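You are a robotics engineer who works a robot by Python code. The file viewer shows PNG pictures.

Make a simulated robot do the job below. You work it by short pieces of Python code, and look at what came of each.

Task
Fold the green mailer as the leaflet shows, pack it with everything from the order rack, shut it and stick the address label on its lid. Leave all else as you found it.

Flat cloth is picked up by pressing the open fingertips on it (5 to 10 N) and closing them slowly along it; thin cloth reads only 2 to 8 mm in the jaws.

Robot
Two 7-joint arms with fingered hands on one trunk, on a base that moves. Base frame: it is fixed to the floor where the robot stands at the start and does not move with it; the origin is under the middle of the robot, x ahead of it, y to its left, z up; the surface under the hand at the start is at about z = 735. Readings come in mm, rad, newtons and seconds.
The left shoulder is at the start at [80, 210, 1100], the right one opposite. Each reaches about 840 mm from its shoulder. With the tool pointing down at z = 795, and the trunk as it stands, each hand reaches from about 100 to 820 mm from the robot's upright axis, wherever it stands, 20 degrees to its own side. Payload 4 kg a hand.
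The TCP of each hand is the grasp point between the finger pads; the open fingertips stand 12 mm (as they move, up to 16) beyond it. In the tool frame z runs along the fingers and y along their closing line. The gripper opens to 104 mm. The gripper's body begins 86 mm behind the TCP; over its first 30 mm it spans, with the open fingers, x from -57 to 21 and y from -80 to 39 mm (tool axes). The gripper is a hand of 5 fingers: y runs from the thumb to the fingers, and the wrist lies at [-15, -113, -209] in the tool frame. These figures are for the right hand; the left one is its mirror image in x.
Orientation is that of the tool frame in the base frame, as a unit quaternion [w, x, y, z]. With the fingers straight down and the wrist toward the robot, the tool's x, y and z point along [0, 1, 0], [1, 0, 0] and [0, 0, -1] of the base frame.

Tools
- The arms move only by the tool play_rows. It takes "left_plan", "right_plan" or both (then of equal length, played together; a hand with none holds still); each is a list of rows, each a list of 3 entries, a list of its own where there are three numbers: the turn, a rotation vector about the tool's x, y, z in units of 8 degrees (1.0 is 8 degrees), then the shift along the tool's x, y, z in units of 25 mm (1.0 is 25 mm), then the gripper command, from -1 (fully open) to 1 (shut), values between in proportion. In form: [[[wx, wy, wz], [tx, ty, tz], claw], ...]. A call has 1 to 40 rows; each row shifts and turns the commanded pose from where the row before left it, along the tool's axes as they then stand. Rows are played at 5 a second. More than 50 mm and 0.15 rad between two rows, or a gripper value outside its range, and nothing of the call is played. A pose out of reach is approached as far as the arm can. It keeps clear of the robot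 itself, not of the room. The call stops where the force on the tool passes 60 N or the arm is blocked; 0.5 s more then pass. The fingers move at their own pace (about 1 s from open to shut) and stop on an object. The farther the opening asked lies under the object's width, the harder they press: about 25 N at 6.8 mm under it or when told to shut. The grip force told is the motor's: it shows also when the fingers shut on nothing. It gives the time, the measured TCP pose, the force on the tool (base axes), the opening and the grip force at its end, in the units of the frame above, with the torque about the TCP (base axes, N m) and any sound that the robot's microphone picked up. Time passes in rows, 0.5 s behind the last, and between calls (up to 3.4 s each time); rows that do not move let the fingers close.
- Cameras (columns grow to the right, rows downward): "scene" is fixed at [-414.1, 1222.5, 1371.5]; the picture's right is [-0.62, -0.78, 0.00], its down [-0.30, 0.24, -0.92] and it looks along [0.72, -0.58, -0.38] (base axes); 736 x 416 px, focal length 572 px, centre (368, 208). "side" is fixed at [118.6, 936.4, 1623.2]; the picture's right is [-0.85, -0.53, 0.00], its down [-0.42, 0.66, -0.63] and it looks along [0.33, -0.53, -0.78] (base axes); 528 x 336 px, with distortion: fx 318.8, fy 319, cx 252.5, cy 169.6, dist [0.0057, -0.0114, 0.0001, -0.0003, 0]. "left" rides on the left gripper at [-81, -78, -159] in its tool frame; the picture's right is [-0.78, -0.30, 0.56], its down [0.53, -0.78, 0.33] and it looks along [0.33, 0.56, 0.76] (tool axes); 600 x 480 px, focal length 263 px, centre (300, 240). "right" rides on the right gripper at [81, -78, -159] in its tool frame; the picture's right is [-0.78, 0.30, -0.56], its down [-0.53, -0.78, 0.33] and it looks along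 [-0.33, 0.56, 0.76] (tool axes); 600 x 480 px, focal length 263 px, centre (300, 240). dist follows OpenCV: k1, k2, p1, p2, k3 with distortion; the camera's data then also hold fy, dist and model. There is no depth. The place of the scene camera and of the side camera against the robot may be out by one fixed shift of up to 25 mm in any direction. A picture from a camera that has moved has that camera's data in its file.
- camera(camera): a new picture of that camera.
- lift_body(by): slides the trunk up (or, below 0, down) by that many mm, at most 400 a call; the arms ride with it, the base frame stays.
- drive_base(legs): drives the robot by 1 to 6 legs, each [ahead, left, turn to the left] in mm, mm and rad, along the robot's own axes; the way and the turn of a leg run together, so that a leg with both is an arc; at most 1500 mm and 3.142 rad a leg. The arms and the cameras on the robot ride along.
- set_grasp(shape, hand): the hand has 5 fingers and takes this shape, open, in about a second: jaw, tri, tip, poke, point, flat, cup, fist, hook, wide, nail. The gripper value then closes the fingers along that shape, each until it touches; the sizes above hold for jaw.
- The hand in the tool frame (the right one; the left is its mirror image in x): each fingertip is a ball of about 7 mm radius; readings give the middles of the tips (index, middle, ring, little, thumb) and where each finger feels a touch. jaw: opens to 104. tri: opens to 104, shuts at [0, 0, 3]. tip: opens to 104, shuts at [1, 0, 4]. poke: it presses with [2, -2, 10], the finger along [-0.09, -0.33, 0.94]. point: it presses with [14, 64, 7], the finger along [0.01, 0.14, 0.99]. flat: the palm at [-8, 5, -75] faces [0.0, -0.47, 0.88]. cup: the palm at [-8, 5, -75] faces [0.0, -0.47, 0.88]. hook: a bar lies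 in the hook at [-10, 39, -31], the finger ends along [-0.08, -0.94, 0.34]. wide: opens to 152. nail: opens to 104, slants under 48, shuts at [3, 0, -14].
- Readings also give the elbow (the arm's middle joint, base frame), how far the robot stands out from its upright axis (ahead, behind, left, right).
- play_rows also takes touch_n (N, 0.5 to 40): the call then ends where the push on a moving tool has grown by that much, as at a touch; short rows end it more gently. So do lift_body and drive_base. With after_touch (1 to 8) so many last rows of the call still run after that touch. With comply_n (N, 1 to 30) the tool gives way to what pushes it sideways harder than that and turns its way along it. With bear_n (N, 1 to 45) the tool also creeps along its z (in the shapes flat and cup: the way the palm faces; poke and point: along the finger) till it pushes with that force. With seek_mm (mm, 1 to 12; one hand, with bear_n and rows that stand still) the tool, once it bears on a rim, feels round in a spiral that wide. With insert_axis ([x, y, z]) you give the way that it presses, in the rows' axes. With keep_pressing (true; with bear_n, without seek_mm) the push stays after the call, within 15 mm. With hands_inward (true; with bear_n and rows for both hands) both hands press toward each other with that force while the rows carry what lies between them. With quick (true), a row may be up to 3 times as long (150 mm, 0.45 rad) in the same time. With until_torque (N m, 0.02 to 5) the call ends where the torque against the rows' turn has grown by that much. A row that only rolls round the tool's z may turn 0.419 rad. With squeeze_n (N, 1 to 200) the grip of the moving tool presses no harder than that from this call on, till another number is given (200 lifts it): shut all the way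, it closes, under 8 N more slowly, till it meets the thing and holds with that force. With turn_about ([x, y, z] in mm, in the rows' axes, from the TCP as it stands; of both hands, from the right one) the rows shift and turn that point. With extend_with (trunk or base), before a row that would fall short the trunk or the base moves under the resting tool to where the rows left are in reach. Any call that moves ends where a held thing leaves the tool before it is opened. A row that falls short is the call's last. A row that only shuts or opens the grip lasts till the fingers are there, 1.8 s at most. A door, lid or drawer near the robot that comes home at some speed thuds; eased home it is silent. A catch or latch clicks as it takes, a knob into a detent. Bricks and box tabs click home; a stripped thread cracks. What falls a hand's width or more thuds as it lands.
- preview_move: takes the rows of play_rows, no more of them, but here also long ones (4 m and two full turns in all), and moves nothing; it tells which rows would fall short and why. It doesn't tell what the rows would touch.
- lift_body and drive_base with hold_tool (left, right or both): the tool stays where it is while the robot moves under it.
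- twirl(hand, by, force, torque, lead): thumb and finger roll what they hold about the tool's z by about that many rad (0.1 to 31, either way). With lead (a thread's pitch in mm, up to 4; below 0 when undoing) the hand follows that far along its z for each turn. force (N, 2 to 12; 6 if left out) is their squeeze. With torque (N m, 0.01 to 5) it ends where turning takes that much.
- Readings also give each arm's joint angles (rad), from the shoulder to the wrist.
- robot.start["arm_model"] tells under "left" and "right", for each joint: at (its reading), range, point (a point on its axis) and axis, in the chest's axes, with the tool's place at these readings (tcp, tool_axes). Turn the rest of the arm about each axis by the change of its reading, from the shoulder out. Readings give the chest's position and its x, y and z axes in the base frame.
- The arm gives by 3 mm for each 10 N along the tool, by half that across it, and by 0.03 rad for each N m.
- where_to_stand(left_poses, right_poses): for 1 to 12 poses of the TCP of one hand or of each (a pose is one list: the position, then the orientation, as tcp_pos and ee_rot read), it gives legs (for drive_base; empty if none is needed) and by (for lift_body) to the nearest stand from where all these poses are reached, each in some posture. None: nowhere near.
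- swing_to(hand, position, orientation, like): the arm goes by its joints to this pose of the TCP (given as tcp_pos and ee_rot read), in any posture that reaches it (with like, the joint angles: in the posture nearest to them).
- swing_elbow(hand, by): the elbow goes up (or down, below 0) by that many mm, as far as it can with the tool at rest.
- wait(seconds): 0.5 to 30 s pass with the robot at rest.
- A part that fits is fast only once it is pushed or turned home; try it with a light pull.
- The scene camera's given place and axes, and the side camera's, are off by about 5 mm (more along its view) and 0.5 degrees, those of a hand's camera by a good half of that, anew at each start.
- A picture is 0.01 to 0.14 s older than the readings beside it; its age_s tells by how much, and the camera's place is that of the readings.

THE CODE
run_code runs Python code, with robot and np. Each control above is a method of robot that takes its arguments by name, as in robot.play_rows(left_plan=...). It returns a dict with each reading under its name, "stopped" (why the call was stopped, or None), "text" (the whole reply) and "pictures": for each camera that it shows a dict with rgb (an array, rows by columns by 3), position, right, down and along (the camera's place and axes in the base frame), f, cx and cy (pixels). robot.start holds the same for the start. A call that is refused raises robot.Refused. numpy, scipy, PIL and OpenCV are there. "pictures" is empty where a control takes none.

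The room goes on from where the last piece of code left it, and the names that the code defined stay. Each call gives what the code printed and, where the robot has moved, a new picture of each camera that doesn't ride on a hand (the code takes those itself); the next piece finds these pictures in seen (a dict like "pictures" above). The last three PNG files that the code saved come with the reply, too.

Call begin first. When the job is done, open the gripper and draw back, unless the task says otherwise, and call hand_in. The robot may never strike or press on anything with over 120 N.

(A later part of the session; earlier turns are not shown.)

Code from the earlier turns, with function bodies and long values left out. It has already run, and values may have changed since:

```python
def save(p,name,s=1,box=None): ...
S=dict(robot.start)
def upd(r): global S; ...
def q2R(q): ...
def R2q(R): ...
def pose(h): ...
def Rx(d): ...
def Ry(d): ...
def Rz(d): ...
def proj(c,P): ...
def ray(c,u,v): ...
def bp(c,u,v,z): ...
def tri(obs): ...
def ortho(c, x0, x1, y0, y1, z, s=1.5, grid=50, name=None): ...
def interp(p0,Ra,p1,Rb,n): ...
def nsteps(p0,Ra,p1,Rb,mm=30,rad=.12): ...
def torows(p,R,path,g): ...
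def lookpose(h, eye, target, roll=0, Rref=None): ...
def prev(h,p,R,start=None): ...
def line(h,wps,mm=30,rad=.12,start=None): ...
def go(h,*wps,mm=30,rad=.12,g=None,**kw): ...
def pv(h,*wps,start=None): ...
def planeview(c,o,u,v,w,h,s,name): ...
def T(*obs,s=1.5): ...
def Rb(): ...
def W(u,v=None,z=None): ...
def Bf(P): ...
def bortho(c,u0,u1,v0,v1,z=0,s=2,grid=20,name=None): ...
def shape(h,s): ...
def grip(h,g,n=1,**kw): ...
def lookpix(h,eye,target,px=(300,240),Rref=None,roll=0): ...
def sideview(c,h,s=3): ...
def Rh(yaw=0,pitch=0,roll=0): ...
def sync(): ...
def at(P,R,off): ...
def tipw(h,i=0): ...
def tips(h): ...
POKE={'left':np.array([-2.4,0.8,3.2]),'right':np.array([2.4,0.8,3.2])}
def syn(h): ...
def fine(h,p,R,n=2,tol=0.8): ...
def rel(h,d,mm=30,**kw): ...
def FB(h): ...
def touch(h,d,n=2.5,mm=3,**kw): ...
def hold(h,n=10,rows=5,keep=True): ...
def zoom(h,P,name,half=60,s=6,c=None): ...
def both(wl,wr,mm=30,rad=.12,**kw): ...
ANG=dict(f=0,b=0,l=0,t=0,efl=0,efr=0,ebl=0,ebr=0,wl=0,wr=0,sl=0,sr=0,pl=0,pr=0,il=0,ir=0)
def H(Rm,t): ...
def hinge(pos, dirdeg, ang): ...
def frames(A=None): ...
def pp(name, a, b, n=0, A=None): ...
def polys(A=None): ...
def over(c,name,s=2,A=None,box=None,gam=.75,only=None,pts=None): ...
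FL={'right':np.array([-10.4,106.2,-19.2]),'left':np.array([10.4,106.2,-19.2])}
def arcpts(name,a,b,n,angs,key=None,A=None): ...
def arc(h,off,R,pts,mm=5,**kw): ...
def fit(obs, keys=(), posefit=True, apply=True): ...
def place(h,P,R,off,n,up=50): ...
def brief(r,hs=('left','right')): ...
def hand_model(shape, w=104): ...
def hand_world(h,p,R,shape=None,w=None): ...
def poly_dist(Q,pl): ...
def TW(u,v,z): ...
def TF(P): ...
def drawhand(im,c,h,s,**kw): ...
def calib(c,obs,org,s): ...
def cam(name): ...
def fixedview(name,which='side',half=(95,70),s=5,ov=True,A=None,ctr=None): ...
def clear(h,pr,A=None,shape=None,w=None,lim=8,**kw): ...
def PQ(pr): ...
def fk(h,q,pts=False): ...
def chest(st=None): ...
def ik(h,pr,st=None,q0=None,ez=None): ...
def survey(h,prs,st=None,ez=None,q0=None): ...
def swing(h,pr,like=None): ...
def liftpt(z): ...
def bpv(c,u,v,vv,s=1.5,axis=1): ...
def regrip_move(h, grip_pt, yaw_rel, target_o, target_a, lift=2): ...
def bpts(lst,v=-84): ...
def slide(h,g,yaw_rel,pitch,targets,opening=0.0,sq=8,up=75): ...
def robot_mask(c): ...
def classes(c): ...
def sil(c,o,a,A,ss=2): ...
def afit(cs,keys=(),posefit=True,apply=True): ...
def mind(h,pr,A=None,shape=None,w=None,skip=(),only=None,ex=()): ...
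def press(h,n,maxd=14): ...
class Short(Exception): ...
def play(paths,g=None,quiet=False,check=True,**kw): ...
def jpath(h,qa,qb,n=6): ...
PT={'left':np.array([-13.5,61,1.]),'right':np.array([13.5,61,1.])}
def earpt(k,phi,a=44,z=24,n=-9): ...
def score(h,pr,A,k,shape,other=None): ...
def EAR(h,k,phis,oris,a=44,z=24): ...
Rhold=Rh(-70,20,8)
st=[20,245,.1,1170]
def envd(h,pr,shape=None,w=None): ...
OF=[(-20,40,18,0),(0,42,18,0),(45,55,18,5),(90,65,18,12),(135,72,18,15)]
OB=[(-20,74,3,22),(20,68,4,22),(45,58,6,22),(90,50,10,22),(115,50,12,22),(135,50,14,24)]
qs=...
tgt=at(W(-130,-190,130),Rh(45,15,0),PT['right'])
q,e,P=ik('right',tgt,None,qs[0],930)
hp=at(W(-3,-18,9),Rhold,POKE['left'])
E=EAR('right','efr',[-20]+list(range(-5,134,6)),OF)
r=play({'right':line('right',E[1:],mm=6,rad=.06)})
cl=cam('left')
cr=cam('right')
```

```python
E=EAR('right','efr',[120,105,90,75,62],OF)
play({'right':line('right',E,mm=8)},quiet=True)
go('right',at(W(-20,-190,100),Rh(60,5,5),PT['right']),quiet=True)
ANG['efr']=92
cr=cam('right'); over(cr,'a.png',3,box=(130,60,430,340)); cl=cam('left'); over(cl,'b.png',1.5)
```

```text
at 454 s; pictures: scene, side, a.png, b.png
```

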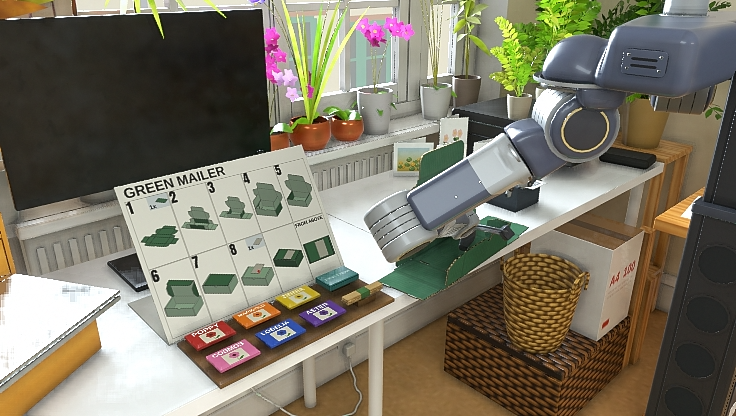

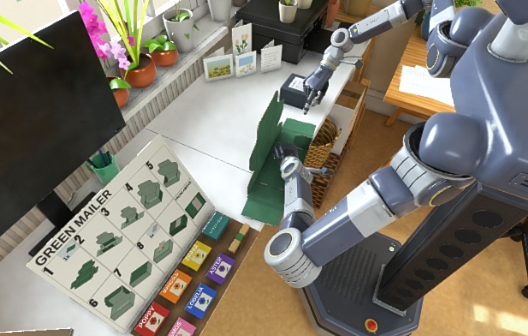

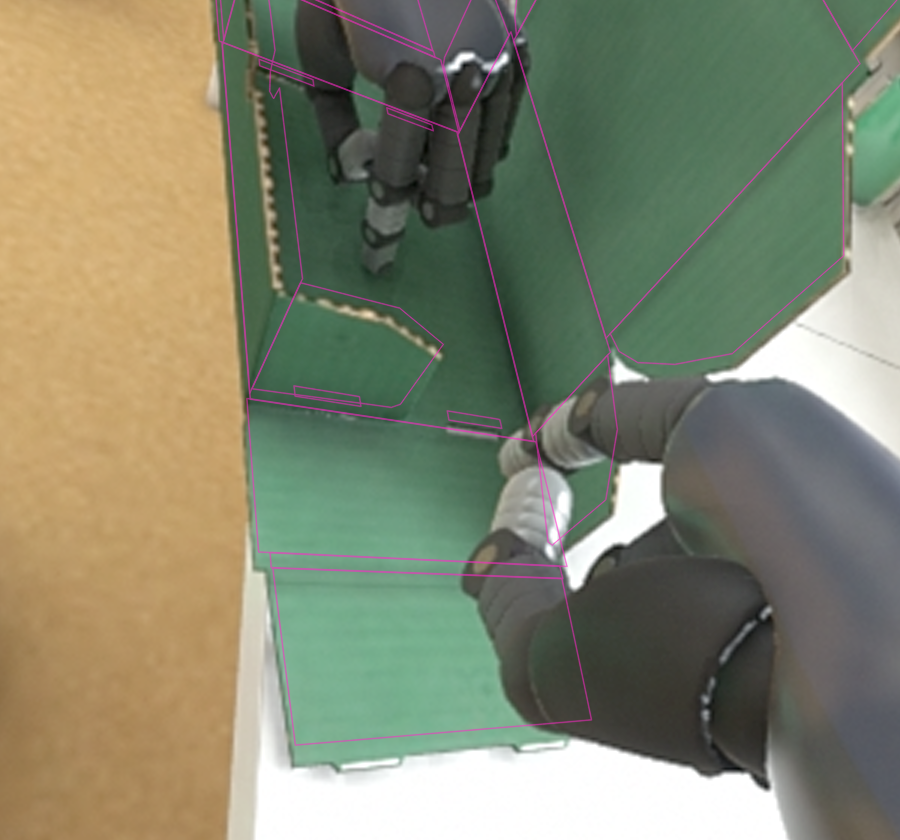

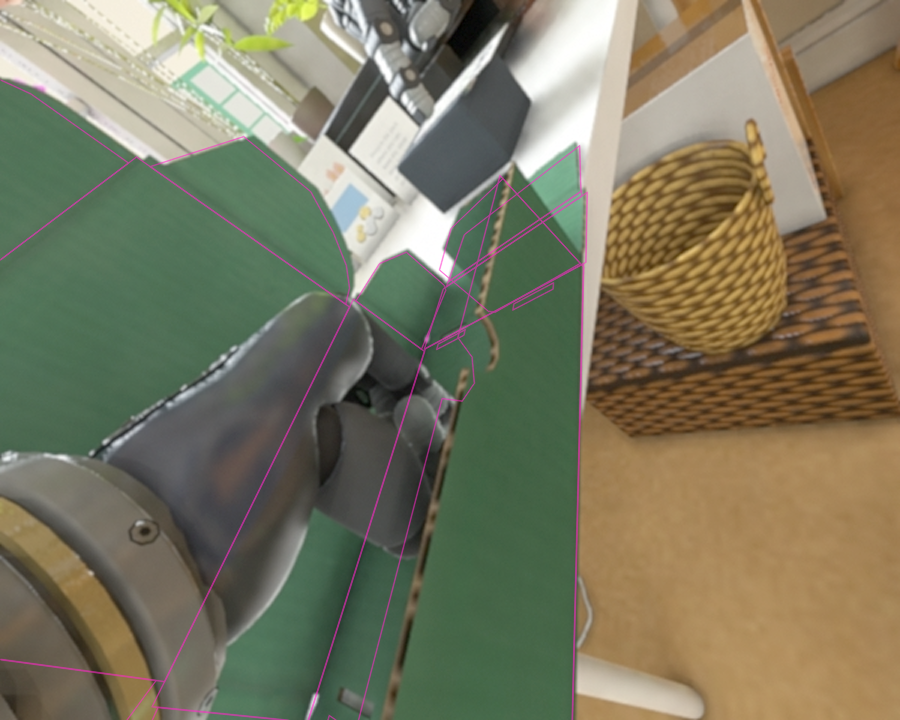

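```python
ANG['f']=83
afit([cr,cl],['b','l'])
E=EAR('right','ebr',[-14]+list(range(0,136,6))+[136],OB,z=30)
app=[(E[0][0]+Rb()@[-10,-60,50],E[0][1]),(E[0][0]+Rb()@[3,-40,5],E[0][1]),E[0]]
for pr in line('right',app,mm=25): print(clear('right',pr,lim=10),end=' ; ')
syn('right'); go('right',*app[:2],quiet=True); fine('right',*app[1],n=1); go('right',E[0],mm=10,quiet=True)
r=play({'right':line('right',E[1:],mm=6,rad=.06)}); print(FB('left'))
ANG['ebr']=135
cl=cam('left'); cr=cam('right'); over(cl,'b.png',1.5); over(cr,'a.png',1.5)
play({'right':line('right',EAR('right','ebr',[120,105,90,75,62],OB,z=30),mm=8)},quiet=True)
go('right',at(W(0,-190,100),Rh(60,5,5),PT['right']),quiet=True)
ANG['ebr']=92
cr=cam('right'); over(cr,'c.png',3,box=(130,60,430,340))
```

```text
afit shift [ 0.4 -4.5  0. ] {'b': 91.6, 'l': -0.8} cost 7061->5811
box in table frame [-134.9    7.4    0. ] yaw 10.6
 ;  ;  ;  ;  ;  ;  ;  ;  ;  ; Traceback (most recent call last):
  File "code81", line 7, in <module>
    syn('right'); go('right',*app[:2],quiet=True); fine('right',*app[1],n=1); go('right',E[0],mm=10,quiet=True)
                  ~~^^^^^^^^^^^^^^^^^^^^^^^^^^^^^
  File "code5", line 37, in go
    return play({h:line(h,wps,mm,rad)},g=None if g is None else {h:g},**kw)
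  File "code68", line 12, in play
    if 'every row is in reach' not in t: raise Short(t.split('\n')[0])
                                         ^^^^^^^^^^^^^^^^^^^^^^^^^^^^^
Short: right hand would fall short: row 6 (row 6: joint 4 at its end (1 is at the shoulder); short by 15.0 mm and 0.0 rad; the last pose is in reach with the trunk moved by -50.0 mm; with extend_with the robot looks for a place from which the rows are in reach)
at 454 s; pictures: scene, side
```

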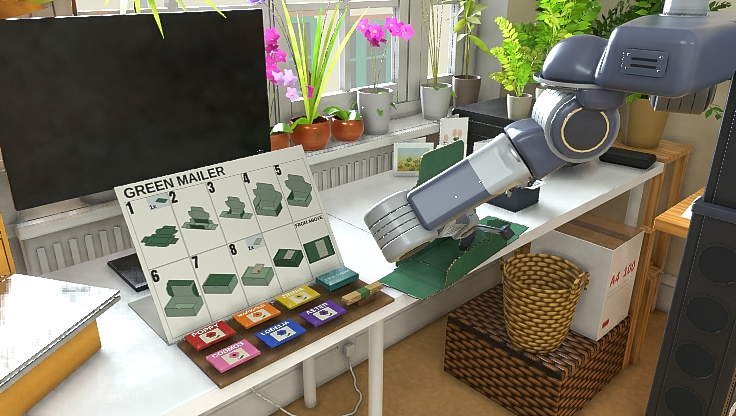

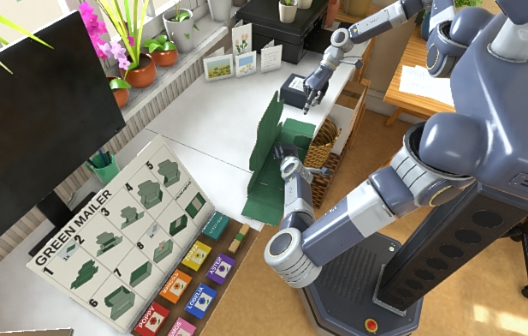

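```python
r=upd(robot.lift_body(by=-50,hold_tool='both')); sync(); brief(r); tips('left')
cl=cam('left'); cr=cam('right'); afit([cr,cl],[])
E=EAR('right','ebr',[-14]+list(range(0,136,6))+[136],OB,z=30)
app=[(E[0][0]+Rb()@[-10,-60,50],E[0][1]),(E[0][0]+Rb()@[3,-40,5],E[0][1]),E[0]]
go('right',*app[:2],quiet=True); fine('right',*app[1],n=1); go('right',E[0],mm=10,quiet=True); print(FB('left'))
r=play({'right':line('right',E[1:],mm=6,rad=.06)}); print(FB('left'))
ANG['ebr']=135
cl=cam('left'); cr=cam('right'); over(cl,'b.png',1.5); over(cr,'a.png',1.5)
play({'right':line('right',EAR('right','ebr',[120,105,90,75,62],OB,z=30),mm=8)},quiet=True)
go('right',at(W(0,-190,100),Rh(60,5,5),PT['right']),quiet=True)
ANG['ebr']=92
cr=cam('right'); over(cr,'c.png',3,box=(130,60,430,340))
```

```text
t=455 stop= | left F=[2.7, -2.3, 15.2] w=0.2 ff=0.1 | right F=[-0.1, -0.9, -0.1] w=96.0 ff=0.0
  | left_touch: [[-3.5, 5.3, 10.3], -, -, -, -]
  | right hand out of reach, approached as far as the arm can: row 1
left tips B: [[-4.8, -17.7, 8.7], [-10.3, 5.5, 54.2], [1.4, 17.3, 62.2], [10.2, 26.0, 68.8], [-21.2, -2.5, 47.8]] elbow [195.9, 673.5, 982.7] q [0.756, 1.07, -2.063, 1.775, 0.18, -0.344, 0.735]
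afit shift [-0.7  0.8  0.2] {} cost 7348->7063
box in table frame [-135.7    8.1    0. ] yaw 10.8
[ 3.5 -4.8 16.9]
t=466 stop= | right F=[-1.6, -2.4, 0.4] w=0.1 ff=0.0
  | left_touch: [[-3.8, 6.7, 11.9], -, -, -, -]
  | right_touch: [[10.9, 68.0, 5.6], -, -, -, -]
  err right [-0.4  2.   0.3] [-0.009  0.     0.003]
[-4.   6.4 17.4]
at 470 s; pictures: scene, side, b.png, a.png, c.png
```

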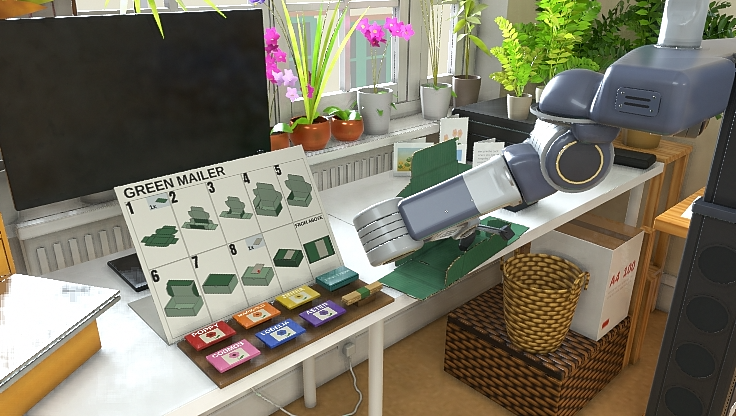

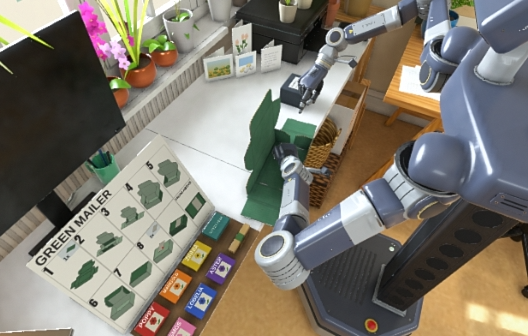

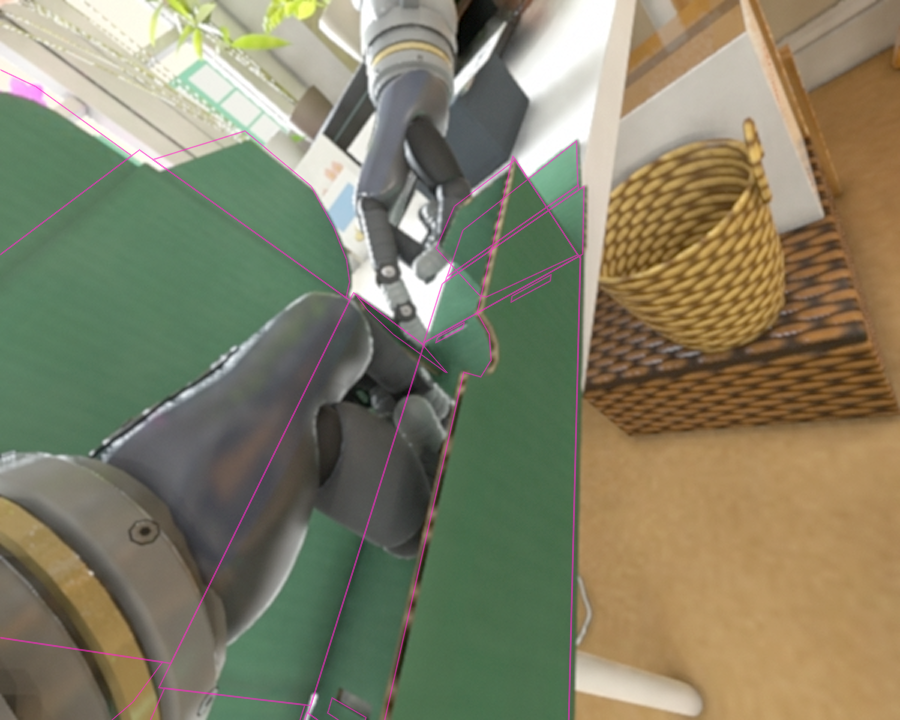

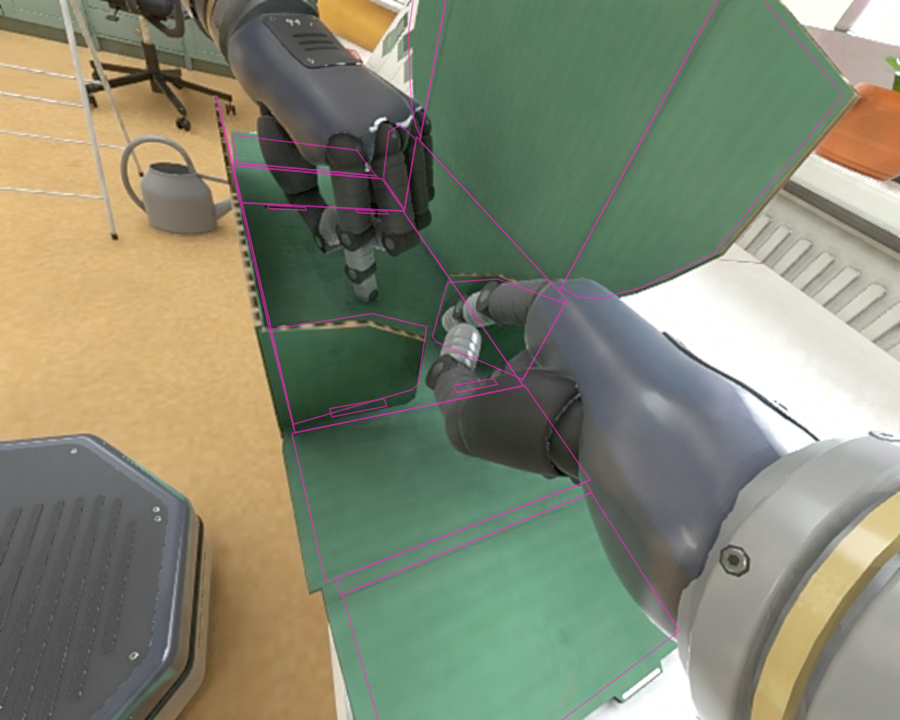

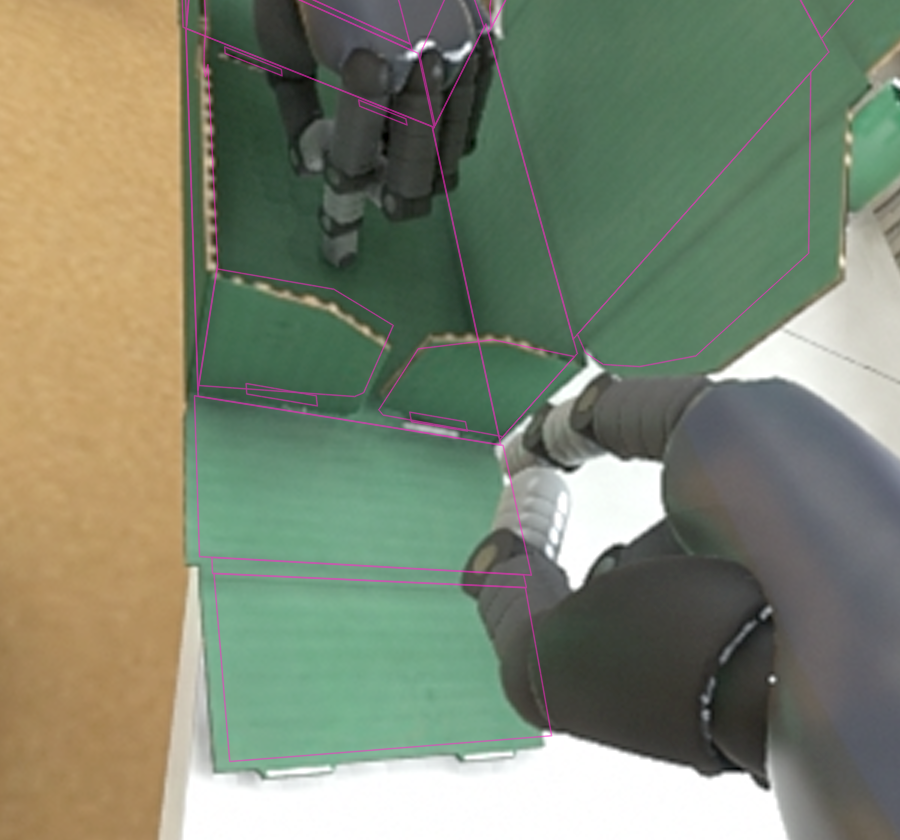

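```python
def cp(c,pn,a,b,u,v,s=3,o=(130,60)): return (c,1,pn,a,b,u/s+o[0],v/s+o[1])
fit([cp(cr,'base',35,-101.5,431,430),cp(cr,'ir',63,-61,216,771),cp(cr,'ir',63,61,550,746),cp(cr,'efr',62,-47,389,348),cp(cr,'ebr',62,47,429,338),cp(cr,'f',65,105.3,210,272),cp(cr,'b',65,-105.3,585,360),cp(cr,'base',35,101.5,376,116),cp(cr,'l',129.5,-98,868,78)],['f','b','efr','ebr','l'])
syn('right'); E=EAR('right','efr',[60]+list(range(80,140,8))+[139],OF,a=42)
go('right',(E[0][0]+Rb()@[0,-20,30],E[0][1]),E[0],quiet=True); fine('right',*E[0],n=1)
r=play({'right':line('right',E[1:],mm=6,rad=.06)}); print(FB('left'))
play({'right':line('right',EAR('right','efr',[120,105,90,75,62],OF),mm=8)},quiet=True)
go('right',at(W(0,-190,100),Rh(60,5,5),PT['right']),quiet=True)
ANG['efr']=94
cr=cam('right'); over(cr,'c.png',3,box=(130,60,430,340))
```

```text
shift [-3.8 -3.4  0. ] {'f': 83.9, 'b': 85.6, 'efr': 85.1, 'ebr': 95.1, 'l': -0.6} res [0.9 1.1 1.3 0.3 0.1 0.6 0.6 0.5 2.1]
BX [398.5 267.1 736. ] 10.8 in table frame [-139.1    4.3    0. ]
t=476 stop= | right F=[1.0, -1.2, 0.3] w=0.1 ff=0.1
  | left_touch: [[-4.0, 6.9, 11.2], -, -, -, -]
  | right_touch: [[18.3, 66.4, 5.8], -, -, -, -]
  err right [ 0.5 -1.8  0.8] [-0.     0.009 -0.006]
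[ 0.2  1.4 15.8]
at 479 s; pictures: scene, side, c.png
```

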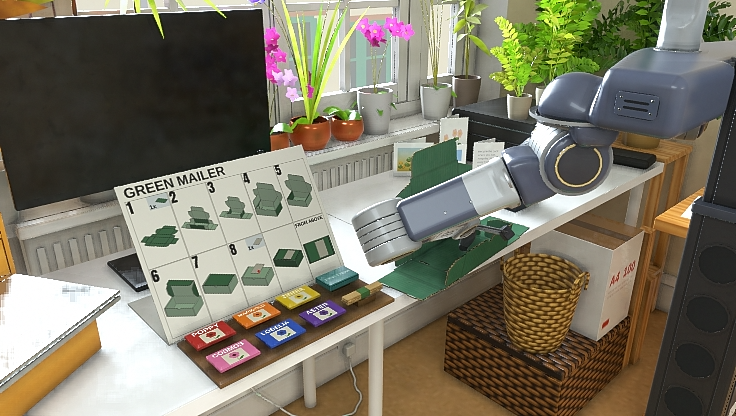

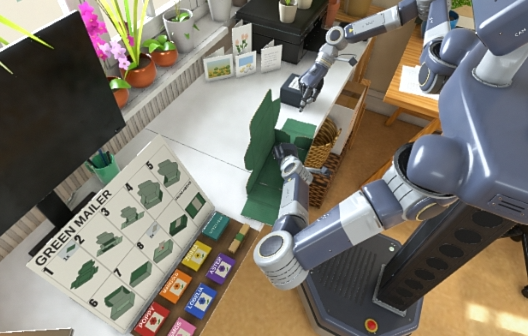

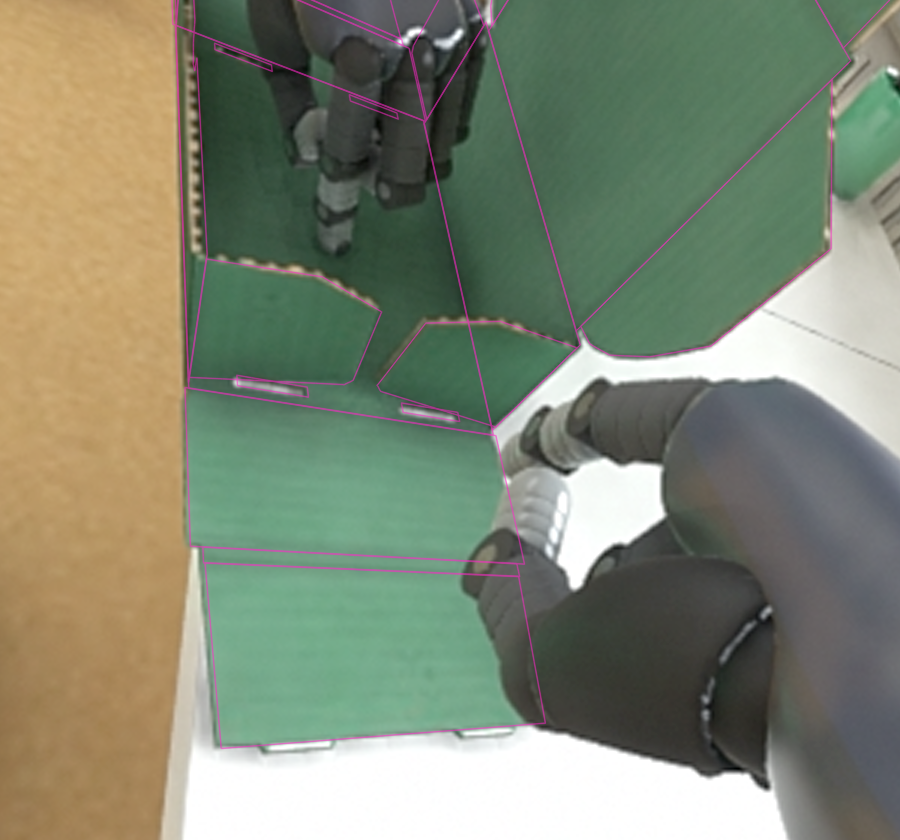

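```python
ANG.update(efr=95,f=82.5)
syn('left'); rel('left',[0,0,20],mm=5,quiet=True); go('left',at(W(-10,20,130),Rhold,POKE['left']),at(W(-50,170,130),Rh(-55,10,-5),POKE['left']),quiet=True)
shape('left','point'); shape('right','poke'); sync()
RholdR=Rh(70,20,-8); hpR=at(W(-3,18,9),RholdR,POKE['right']); print(clear('right',hpR,{'efl':135,'ebl':135},'poke',lim=16))
PT['left']=np.array(S['left_fingertips'][0]); print(PT['left'])
for k,o,z in(('efl',OF,24),('ebl',OB,30)):
    for phi,pr in zip((-15,45,90,137),EAR('left',k,(-15,45,90,137),o,z=z)): print(k,phi,clear('left',pr,{k:max(phi,0)},'point',lim=14,other=(*hpR,'poke')))
pv('left',at(W(-100,150,110),Rh(-40,18),PT['left']),*EAR('left','efl',(-15,45,90,137),OF))
pv('left',at(W(20,215,90),Rh(-65,3,-22),PT['left']),*EAR('left','ebl',(-15,45,90,137),OB,z=30))
pv('right',at(W(-10,0,130),RholdR,POKE['right']),hpR)
cl=cam('left'); cr=cam('right'); afit([cr,cl],[]); over(cl,'a.png',1.5)
```

```text
base/index:-0 TABLE/index:3
[-14.1  62.4  -0.6]
efl -15 efl/index:12
efl 45 efl/index:1
efl 90 efl/index:1
efl 137 efl/index:1
ebl -15 ebl/thumb:11
ebl 45 ebl/index:1
ebl 90 ebl/index:1
ebl 137 ebl/index:1
9 every row is in reach
10 every row is in reach
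8 every row is in reach
afit shift [ 3.   2.3 -1.1] {} cost 8244->7076
box in table frame [-136.4    6.9    0. ] yaw 9.7
at 488 s; pictures: scene, side, a.png
```

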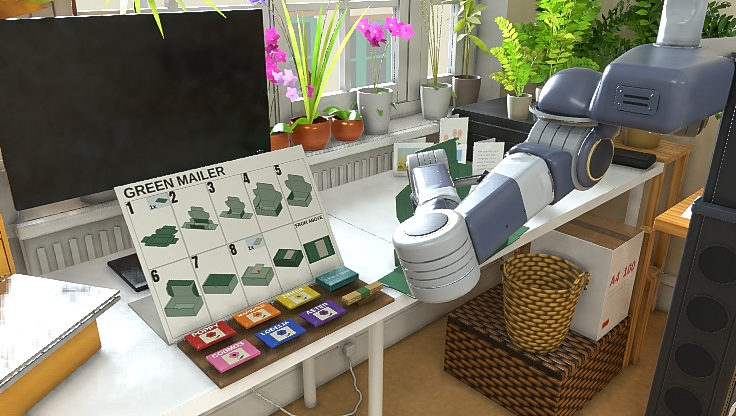

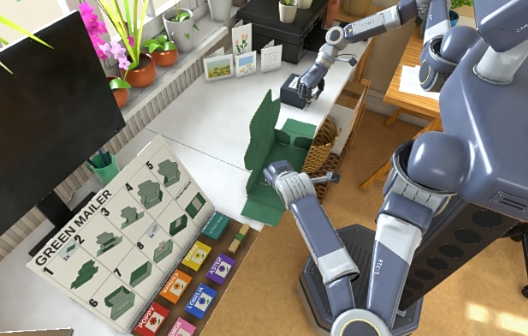

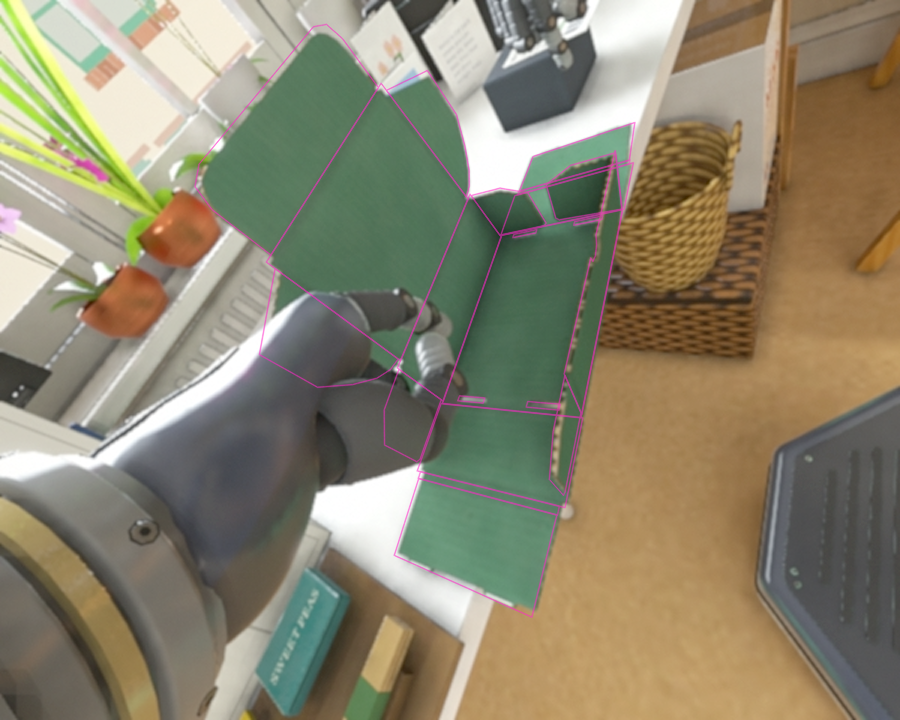

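```python
tips('left')
go('right',at(W(-10,-120,130),RholdR,POKE['right']),at(W(-10,10,110),RholdR,POKE['right']),at(W(-3,18,22),RholdR,POKE['right']),quiet=True)
fine('right',*at(W(-3,18,18),RholdR,POKE['right']),n=1); press('right',20)
cl=cam('left'); afit([cl,cam('right')],[])
syn('left'); E=EAR('left','efl',[-22]+list(range(-5,138,6))+[138],OF,a=42)
go('left',(E[0][0]+[0,0,80],E[0][1]),E[0],quiet=True); fine('left',*E[0],n=1); tips('left')
r=play({'left':line('left',E[1:],mm=6,rad=.06)}); print(FB('right')); tips('left')
ANG['efl']=135
cl=cam('left'); over(cl,'a.png',1.5)
play({'left':line('left',EAR('left','efl',[120,105,90,75,62],OF),mm=8)},quiet=True)
go('left',at(W(0,190,100),Rh(-60,5,-5),PT['left']),quiet=True)
ANG['efl']=94
cl=cam('left'); over(cl,'b.png',3,box=(170,60,470,340))
```

```text
left tips B: [[-29.0, 112.5, 137.8], [-51.9, 192.8, 179.8], [-40.7, 204.2, 184.5], [-31.0, 212.0, 188.2], [-51.3, 139.8, 159.4]] elbow [15.8, 757.7, 1038.7] q [1.482, 1.299, -1.768, 2.21, 1.428, -0.784, -0.148]
t=494 stop=stopped in row 6 (right hand): the force on the tool changed by as muc | right F=[0.2, -1.0, 2.3] w=0.1 ff=0.1
  | right_touch: [[5.7, 0.8, 10.0], -, -, -, -]
  err right [-3.1 -1.1  6. ] [ 0.     0.    -0.002]
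press right [-1.2 -2.8 19.4] depth 9.7 [-6.8 18.3  7.7]
afit shift [-3.  -2.2  0. ] {} cost 7727->7015
box in table frame [-139.1    4.4    0. ] yaw 9.7
left tips B: [[-92.8, 139.3, 23.8], [-142.5, 212.1, 55.0], [-135.5, 226.2, 60.4], [-128.9, 236.5, 65.0], [-124.8, 160.4, 39.4]] elbow [-35.0, 263.3, 906.3] q [1.208, -0.726, -0.225, 2.206, 0.812, -1.576, -1.66]
t=509 stop= | left F=[-0.2, 0.2, 0.9] w=95.9 ff=0.1
  | left_touch: [[-17.8, 69.4, 5.7], -, -, -, -]
  | right_touch: [[3.8, 6.8, 11.8], -, -, -, -]
  err left [ 2.4 -1.3 -1.7] [ 0.002 -0.004  0.002]
[-2.5 -4.7 18.6]
left tips B: [[-33.0, 78.0, 27.6], [-22.5, 168.2, 51.6], [-7.7, 175.4, 53.3], [4.5, 179.8, 54.9], [-42.3, 115.5, 43.4]] elbow [37.2, 501.0, 819.4] q [0.908, 0.166, -0.696, 1.634, 1.11, -1.703, -1.14]
at 512 s; pictures: scene, side, a.png, b.png
```

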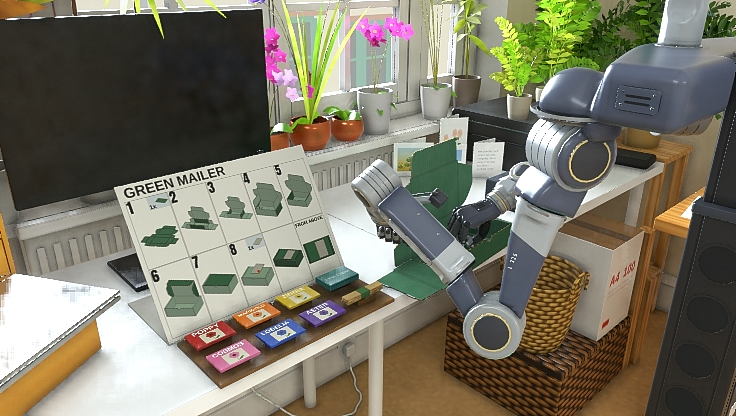

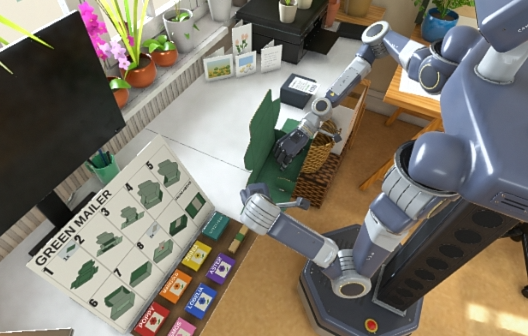

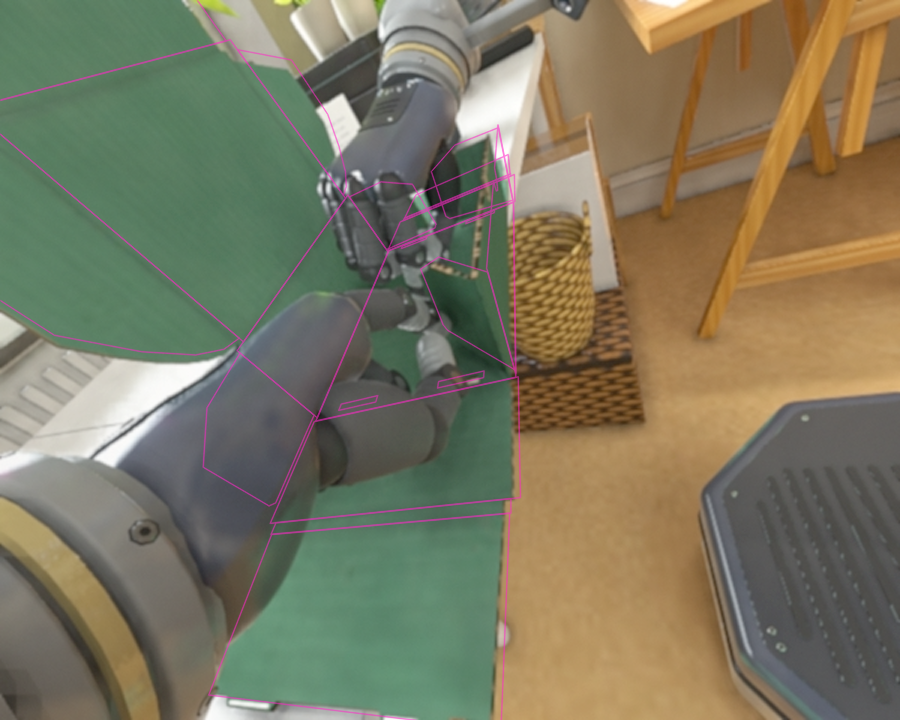

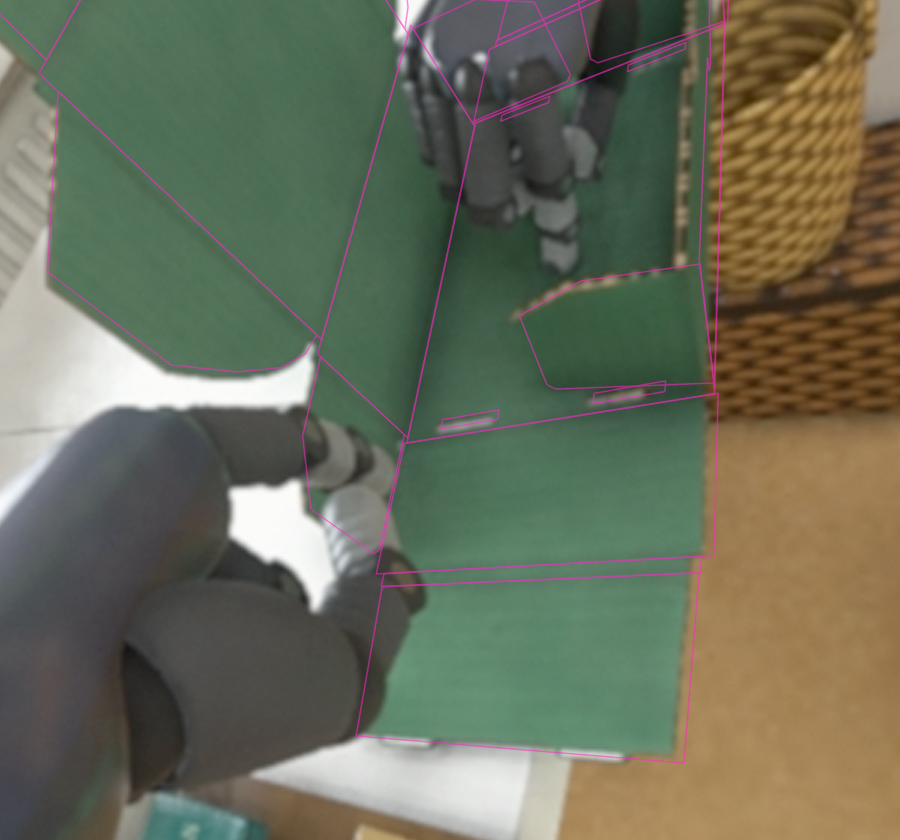

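```python
ANG.update(efl=95,f=86)
r=upd(robot.swing_elbow(hand='left',by=120)); syn('left'); tips('left')
E=EAR('left','ebl',[-16]+list(range(0,136,6))+[135],OB,z=30)
app=[(E[0][0]+Rb()@[-10,60,50],E[0][1]),(E[0][0]+Rb()@[3,40,5],E[0][1]),E[0]]
print([clear('left',pr,lim=10) for pr in line('left',app,mm=25)])
go('left',*app[:2],quiet=True); fine('left',*app[1],n=1); go('left',E[0],mm=10,quiet=True); tips('left')
r=play({'left':line('left',E[1:],mm=6,rad=.06)}); print(FB('right'))
ANG['ebl']=135
cl=cam('left'); over(cl,'a.png',1.5)
play({'left':line('left',EAR('left','ebl',[120,105,90,75,62],OB,z=30),mm=8)},quiet=True)
go('left',at(W(0,190,100),Rh(-60,5,-5),PT['left']),quiet=True)
ANG['ebl']=94
cl=cam('left'); over(cl,'b.png',3,box=(170,60,470,340))
```

```text
left tips B: [[2.0, 189.0, 101.2], [-10.5, 268.7, 149.1], [2.0, 278.4, 154.1], [12.7, 284.8, 157.9], [-16.6, 217.3, 125.5]] elbow [2.3, 720.0, 953.6] q [1.522, 1.012, -1.534, 1.904, 1.546, -1.232, -0.651]
['', '', '', '', '', '', 'RACK/ring:6', '', '']
left tips B: [[90.0, 144.8, 28.8], [110.8, 227.7, 67.7], [126.1, 234.1, 67.8], [138.7, 237.7, 67.8], [86.4, 178.4, 53.3]] elbow [175.2, 679.0, 966.7] q [0.82, 1.061, -1.384, 0.993, 1.847, -1.4, -1.037]
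t=525 stop= | left F=[-1.8, 1.0, 0.6] w=96.0 ff=0.0
  | left_touch: [[-10.9, 67.7, 5.9], -, -, -, -]
  | right_touch: [[3.9, 7.1, 10.6], -, -, -, -]
  err left [-0.5  1.7 -0.2] [-0.001 -0.001  0.008]
[-2.  -5.  19.3]
at 529 s; pictures: scene, side, a.png, b.png
```

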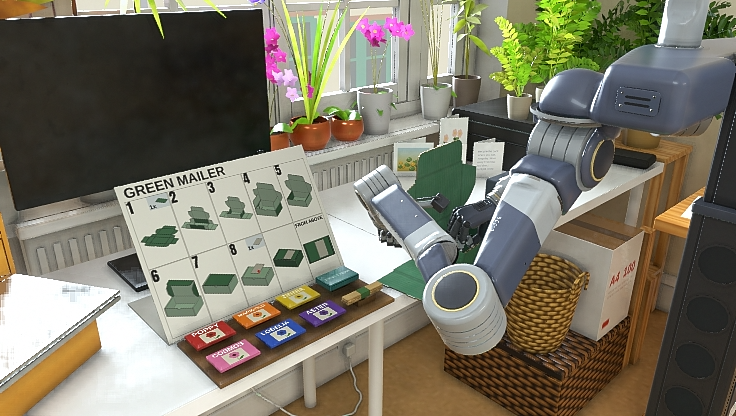

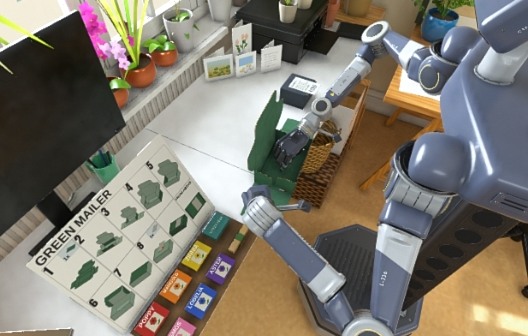

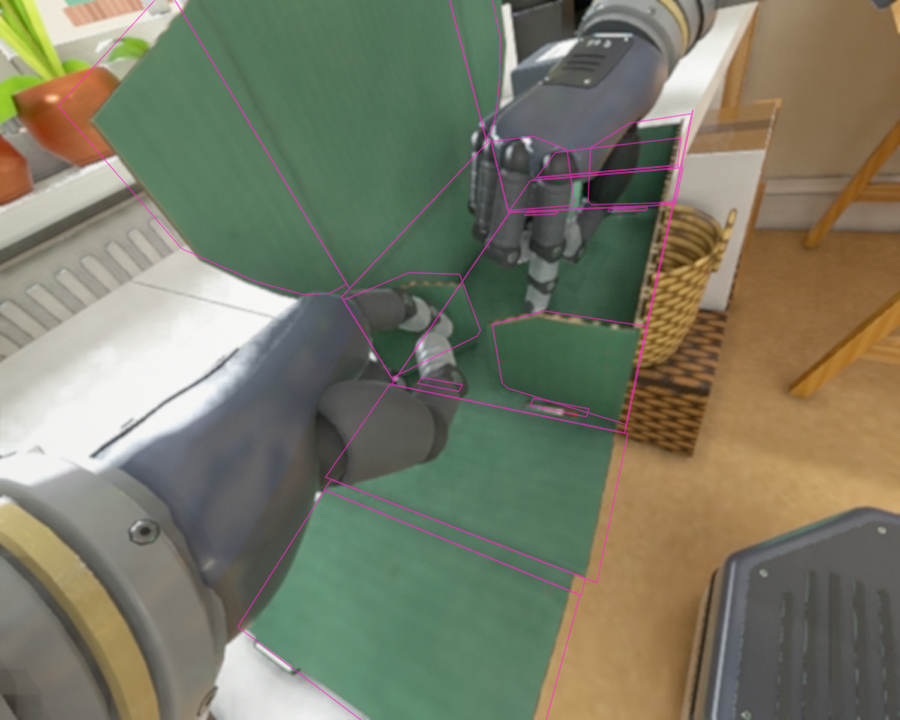

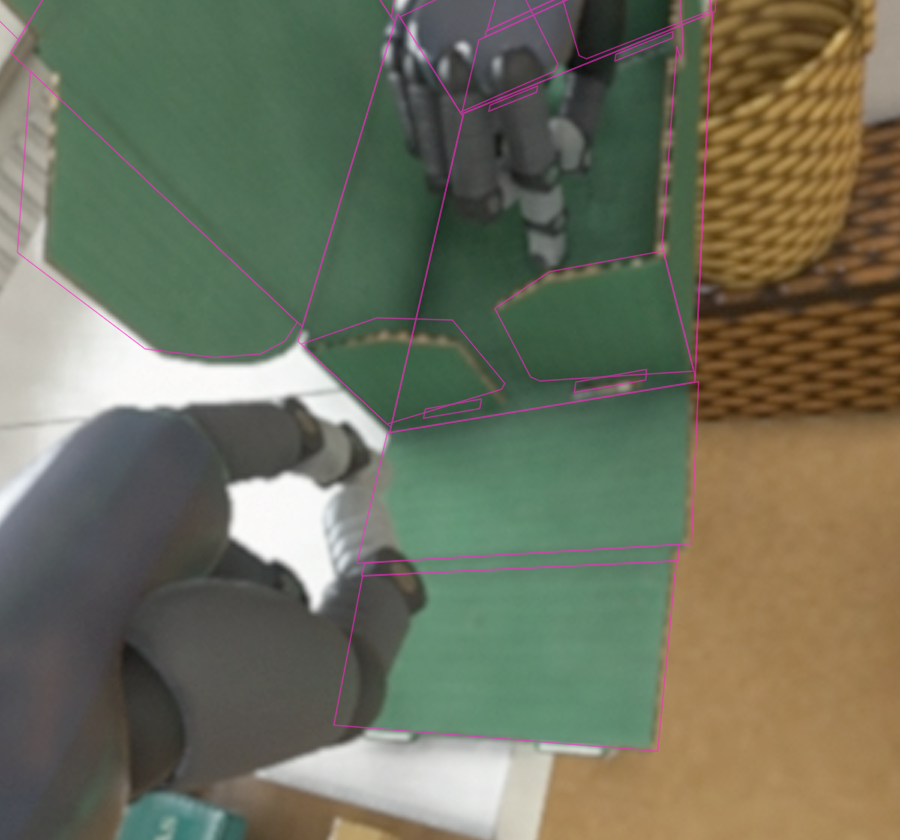

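```python
syn('left'); E=EAR('left','ebl',[60]+list(range(80,143,8))+[143],OB,a=42,z=30)
go('left',(E[0][0]+Rb()@[0,20,30],E[0][1]),E[0],quiet=True); fine('left',*E[0],n=1)
r=play({'left':line('left',E[1:],mm=6,rad=.06)}); print(FB('right'))
play({'left':line('left',EAR('left','ebl',[120,105,90,75,62],OB,z=30),mm=8)},quiet=True)
go('left',at(W(0,190,100),Rh(-60,5,-5),PT['left']),quiet=True)
ANG.update(ebl=95,b=88)
cl=cam('left'); over(cl,'b.png',3,box=(170,60,470,340))
go('left',at(W(-20,230,150),Rh(-50,5,-5),PT['left']),quiet=True); shape('left','jaw')
JW={}
for g in(-1,-.5,-.2,0,.2,.4,.6,.8):
    grip('left',g,2); JW[g]=(S['left_width'],np.array(S['left_fingertips'])); print(g,S['left_width'],S['left_fingertips'])
grip('left',-1,2)
```

```text
t=535 stop= | left F=[-0.6, 1.3, -0.5] w=96.0 ff=0.0
  | left_touch: [[-9.9, 68.4, 6.1], -, -, -, -]
  | right_touch: [[4.5, 7.0, 10.8], -, -, -, -]
  err left [-1.2  0.8  0.6] [0.002 0.001 0.004]
[-1.4 -4.7 17.8]
-1 98.4 [[-6.6, 58.3, 2.7], [11.4, 58.6, 3.9], [26.8, 59.1, 0.4], [43.4, 56.4, -19.2], [0.7, -60.8, 2.6]]
-0.5 76.6 [[-6.1, 45.0, 4.4], [10.9, 45.9, 3.7], [27.9, 46.2, 0.2], [42.0, 44.1, -13.3], [-0.5, -45.1, 3.3]]
-0.2 62.5 [[-6.2, 38.4, 4.8], [11.8, 38.2, 4.5], [27.8, 39.8, -0.3], [41.4, 40.3, -10.9], [-0.5, -39.6, 3.4]]
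0 51.5 [[-6.3, 32.9, 4.1], [11.0, 33.9, 4.1], [27.7, 33.8, -0.8], [41.1, 35.7, -11.0], [0.1, -33.0, 2.8]]
0.2 41.1 [[-6.1, 28.3, 4.2], [11.2, 28.0, 4.1], [26.8, 27.6, -0.5], [41.9, 30.8, -12.5], [0.4, -28.2, 3.3]]
0.4 30.9 [[-5.6, 22.6, 4.1], [10.9, 22.7, 4.6], [27.4, 23.1, -1.1], [44.1, 24.9, -12.3], [0.2, -22.2, 2.6]]
0.6 21.3 [[-6.2, 16.2, 2.9], [10.2, 17.5, 3.4], [27.2, 18.0, -0.6], [42.9, 19.7, -12.3], [-0.7, -14.5, 2.3]]
0.8 7.7 [[-6.4, 12.6, 4.2], [10.5, 12.0, 3.9], [26.6, 13.6, -0.2], [42.6, 14.9, -11.9], [-0.6, -12.2, 2.7]]
at 555 s; pictures: scene, side, b.png
```

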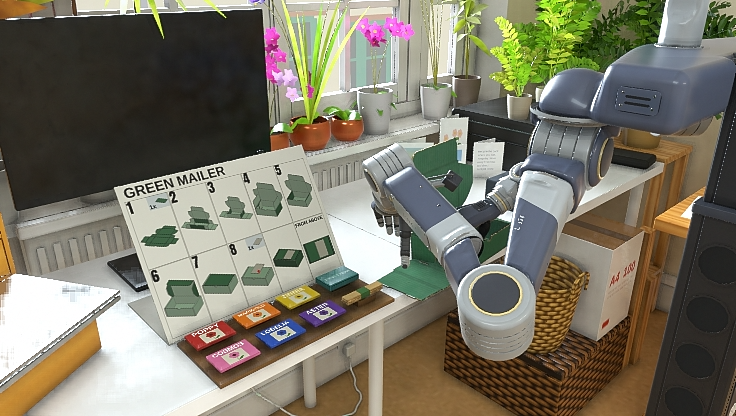

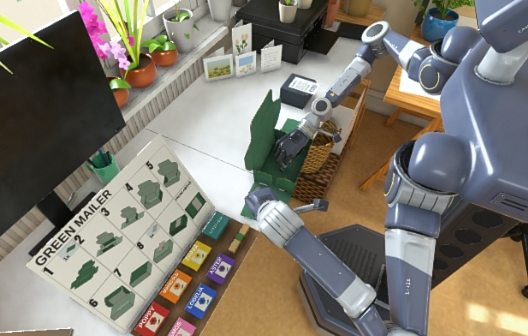

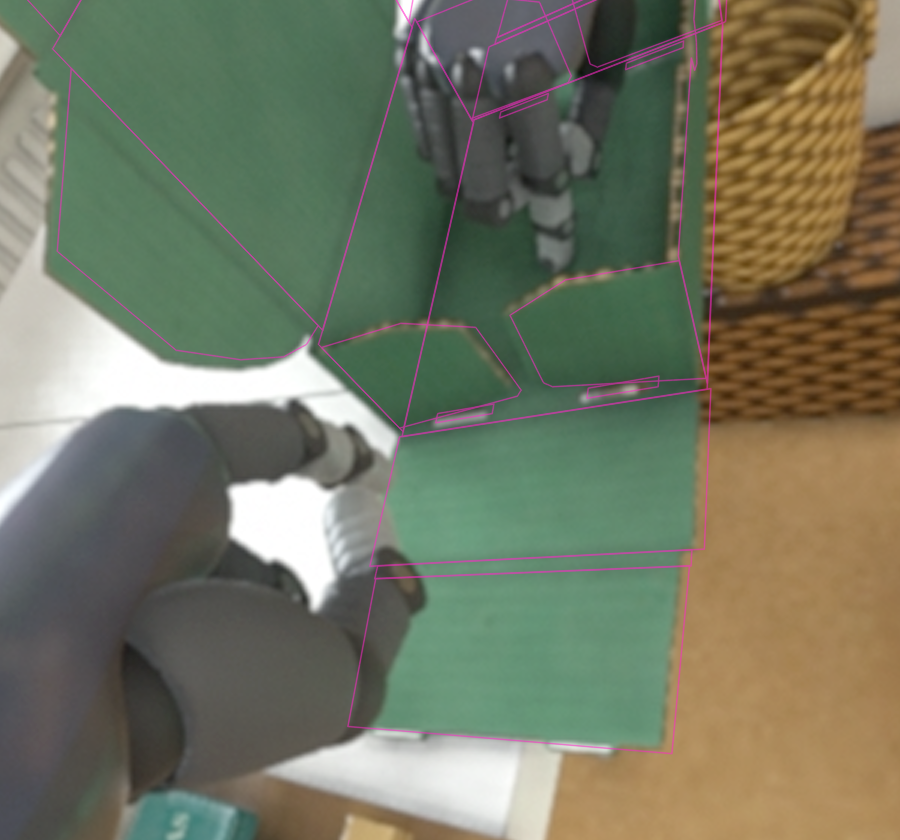

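```python
shape('left','flat'); syn('left')
FL['left']=np.array([10.4,106.2,-19.2])
def raise_path(h,angs,u0=-46):
    n='l' if h=='left' else 'r'; s=1 if h=='left' else -1; out=[]
    for th in angs:
        u=np.interp(th,[0,40,90],[u0,u0,-25]); rad=np.interp(th,[0,40,90],[108,108,95])
        P=pp('s'+n,rad,-s*u,-9,{'s'+n:th}); yaw=np.interp(th,[0,25,70],[40,42,65])
        out.append(at(W(P),Rh(-s*yaw,10),FL[h]))
    return out
angs=[-8,0,15,30,45,60,75,90]
for th,pr in zip(angs,raise_path('left',angs)): print(th,Bf(pr[0]+pr[1]@FL['left']).round(0),clear('left',pr,{'sl':max(th,0)},'flat',lim=14,other=pose('right')))
st0=raise_path('left',[-8])[0]; app=[(st0[0]+Rb()@[-50,25,110],st0[1]),(st0[0]+Rb()@[-50,25,0],st0[1]),st0]
print([clear('left',pr,None,'flat',lim=14) for pr in line('left',app,mm=30)])
pv('left',*app,*raise_path('left',angs))
```

```text
-8 [-46. 214. -23.] il/middle:-3
0 [-46. 216.  -8.] il/middle:-9
15 [-46. 215.  20.] il/middle:-9
30 [-46. 206.  47.] il/middle:-7
45 [-44. 190.  70.] il/middle:-0
60 [-38. 167.  86.] il/index:-0
75 [-31. 142.  94.] il/middle:1
90 [-25. 117.  96.] il/middle:1
['', '', '', '', '', '', '', '', '', '', 'il/ring:12', 'il/middle:-3']
14 left hand would fall short: row 2, 3, 4, 5, 6, 7, 8, 9, 10, 11, 12 (row 2: joint 1, 6 at its end (1 is at the shoulder); short by 42.0 mm and 0.052 rad; another posture of the arm reaches the last pose; with extend_with the robot looks for a place from which the rows are in reach)
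at 558 s; pictures: scene, side
```

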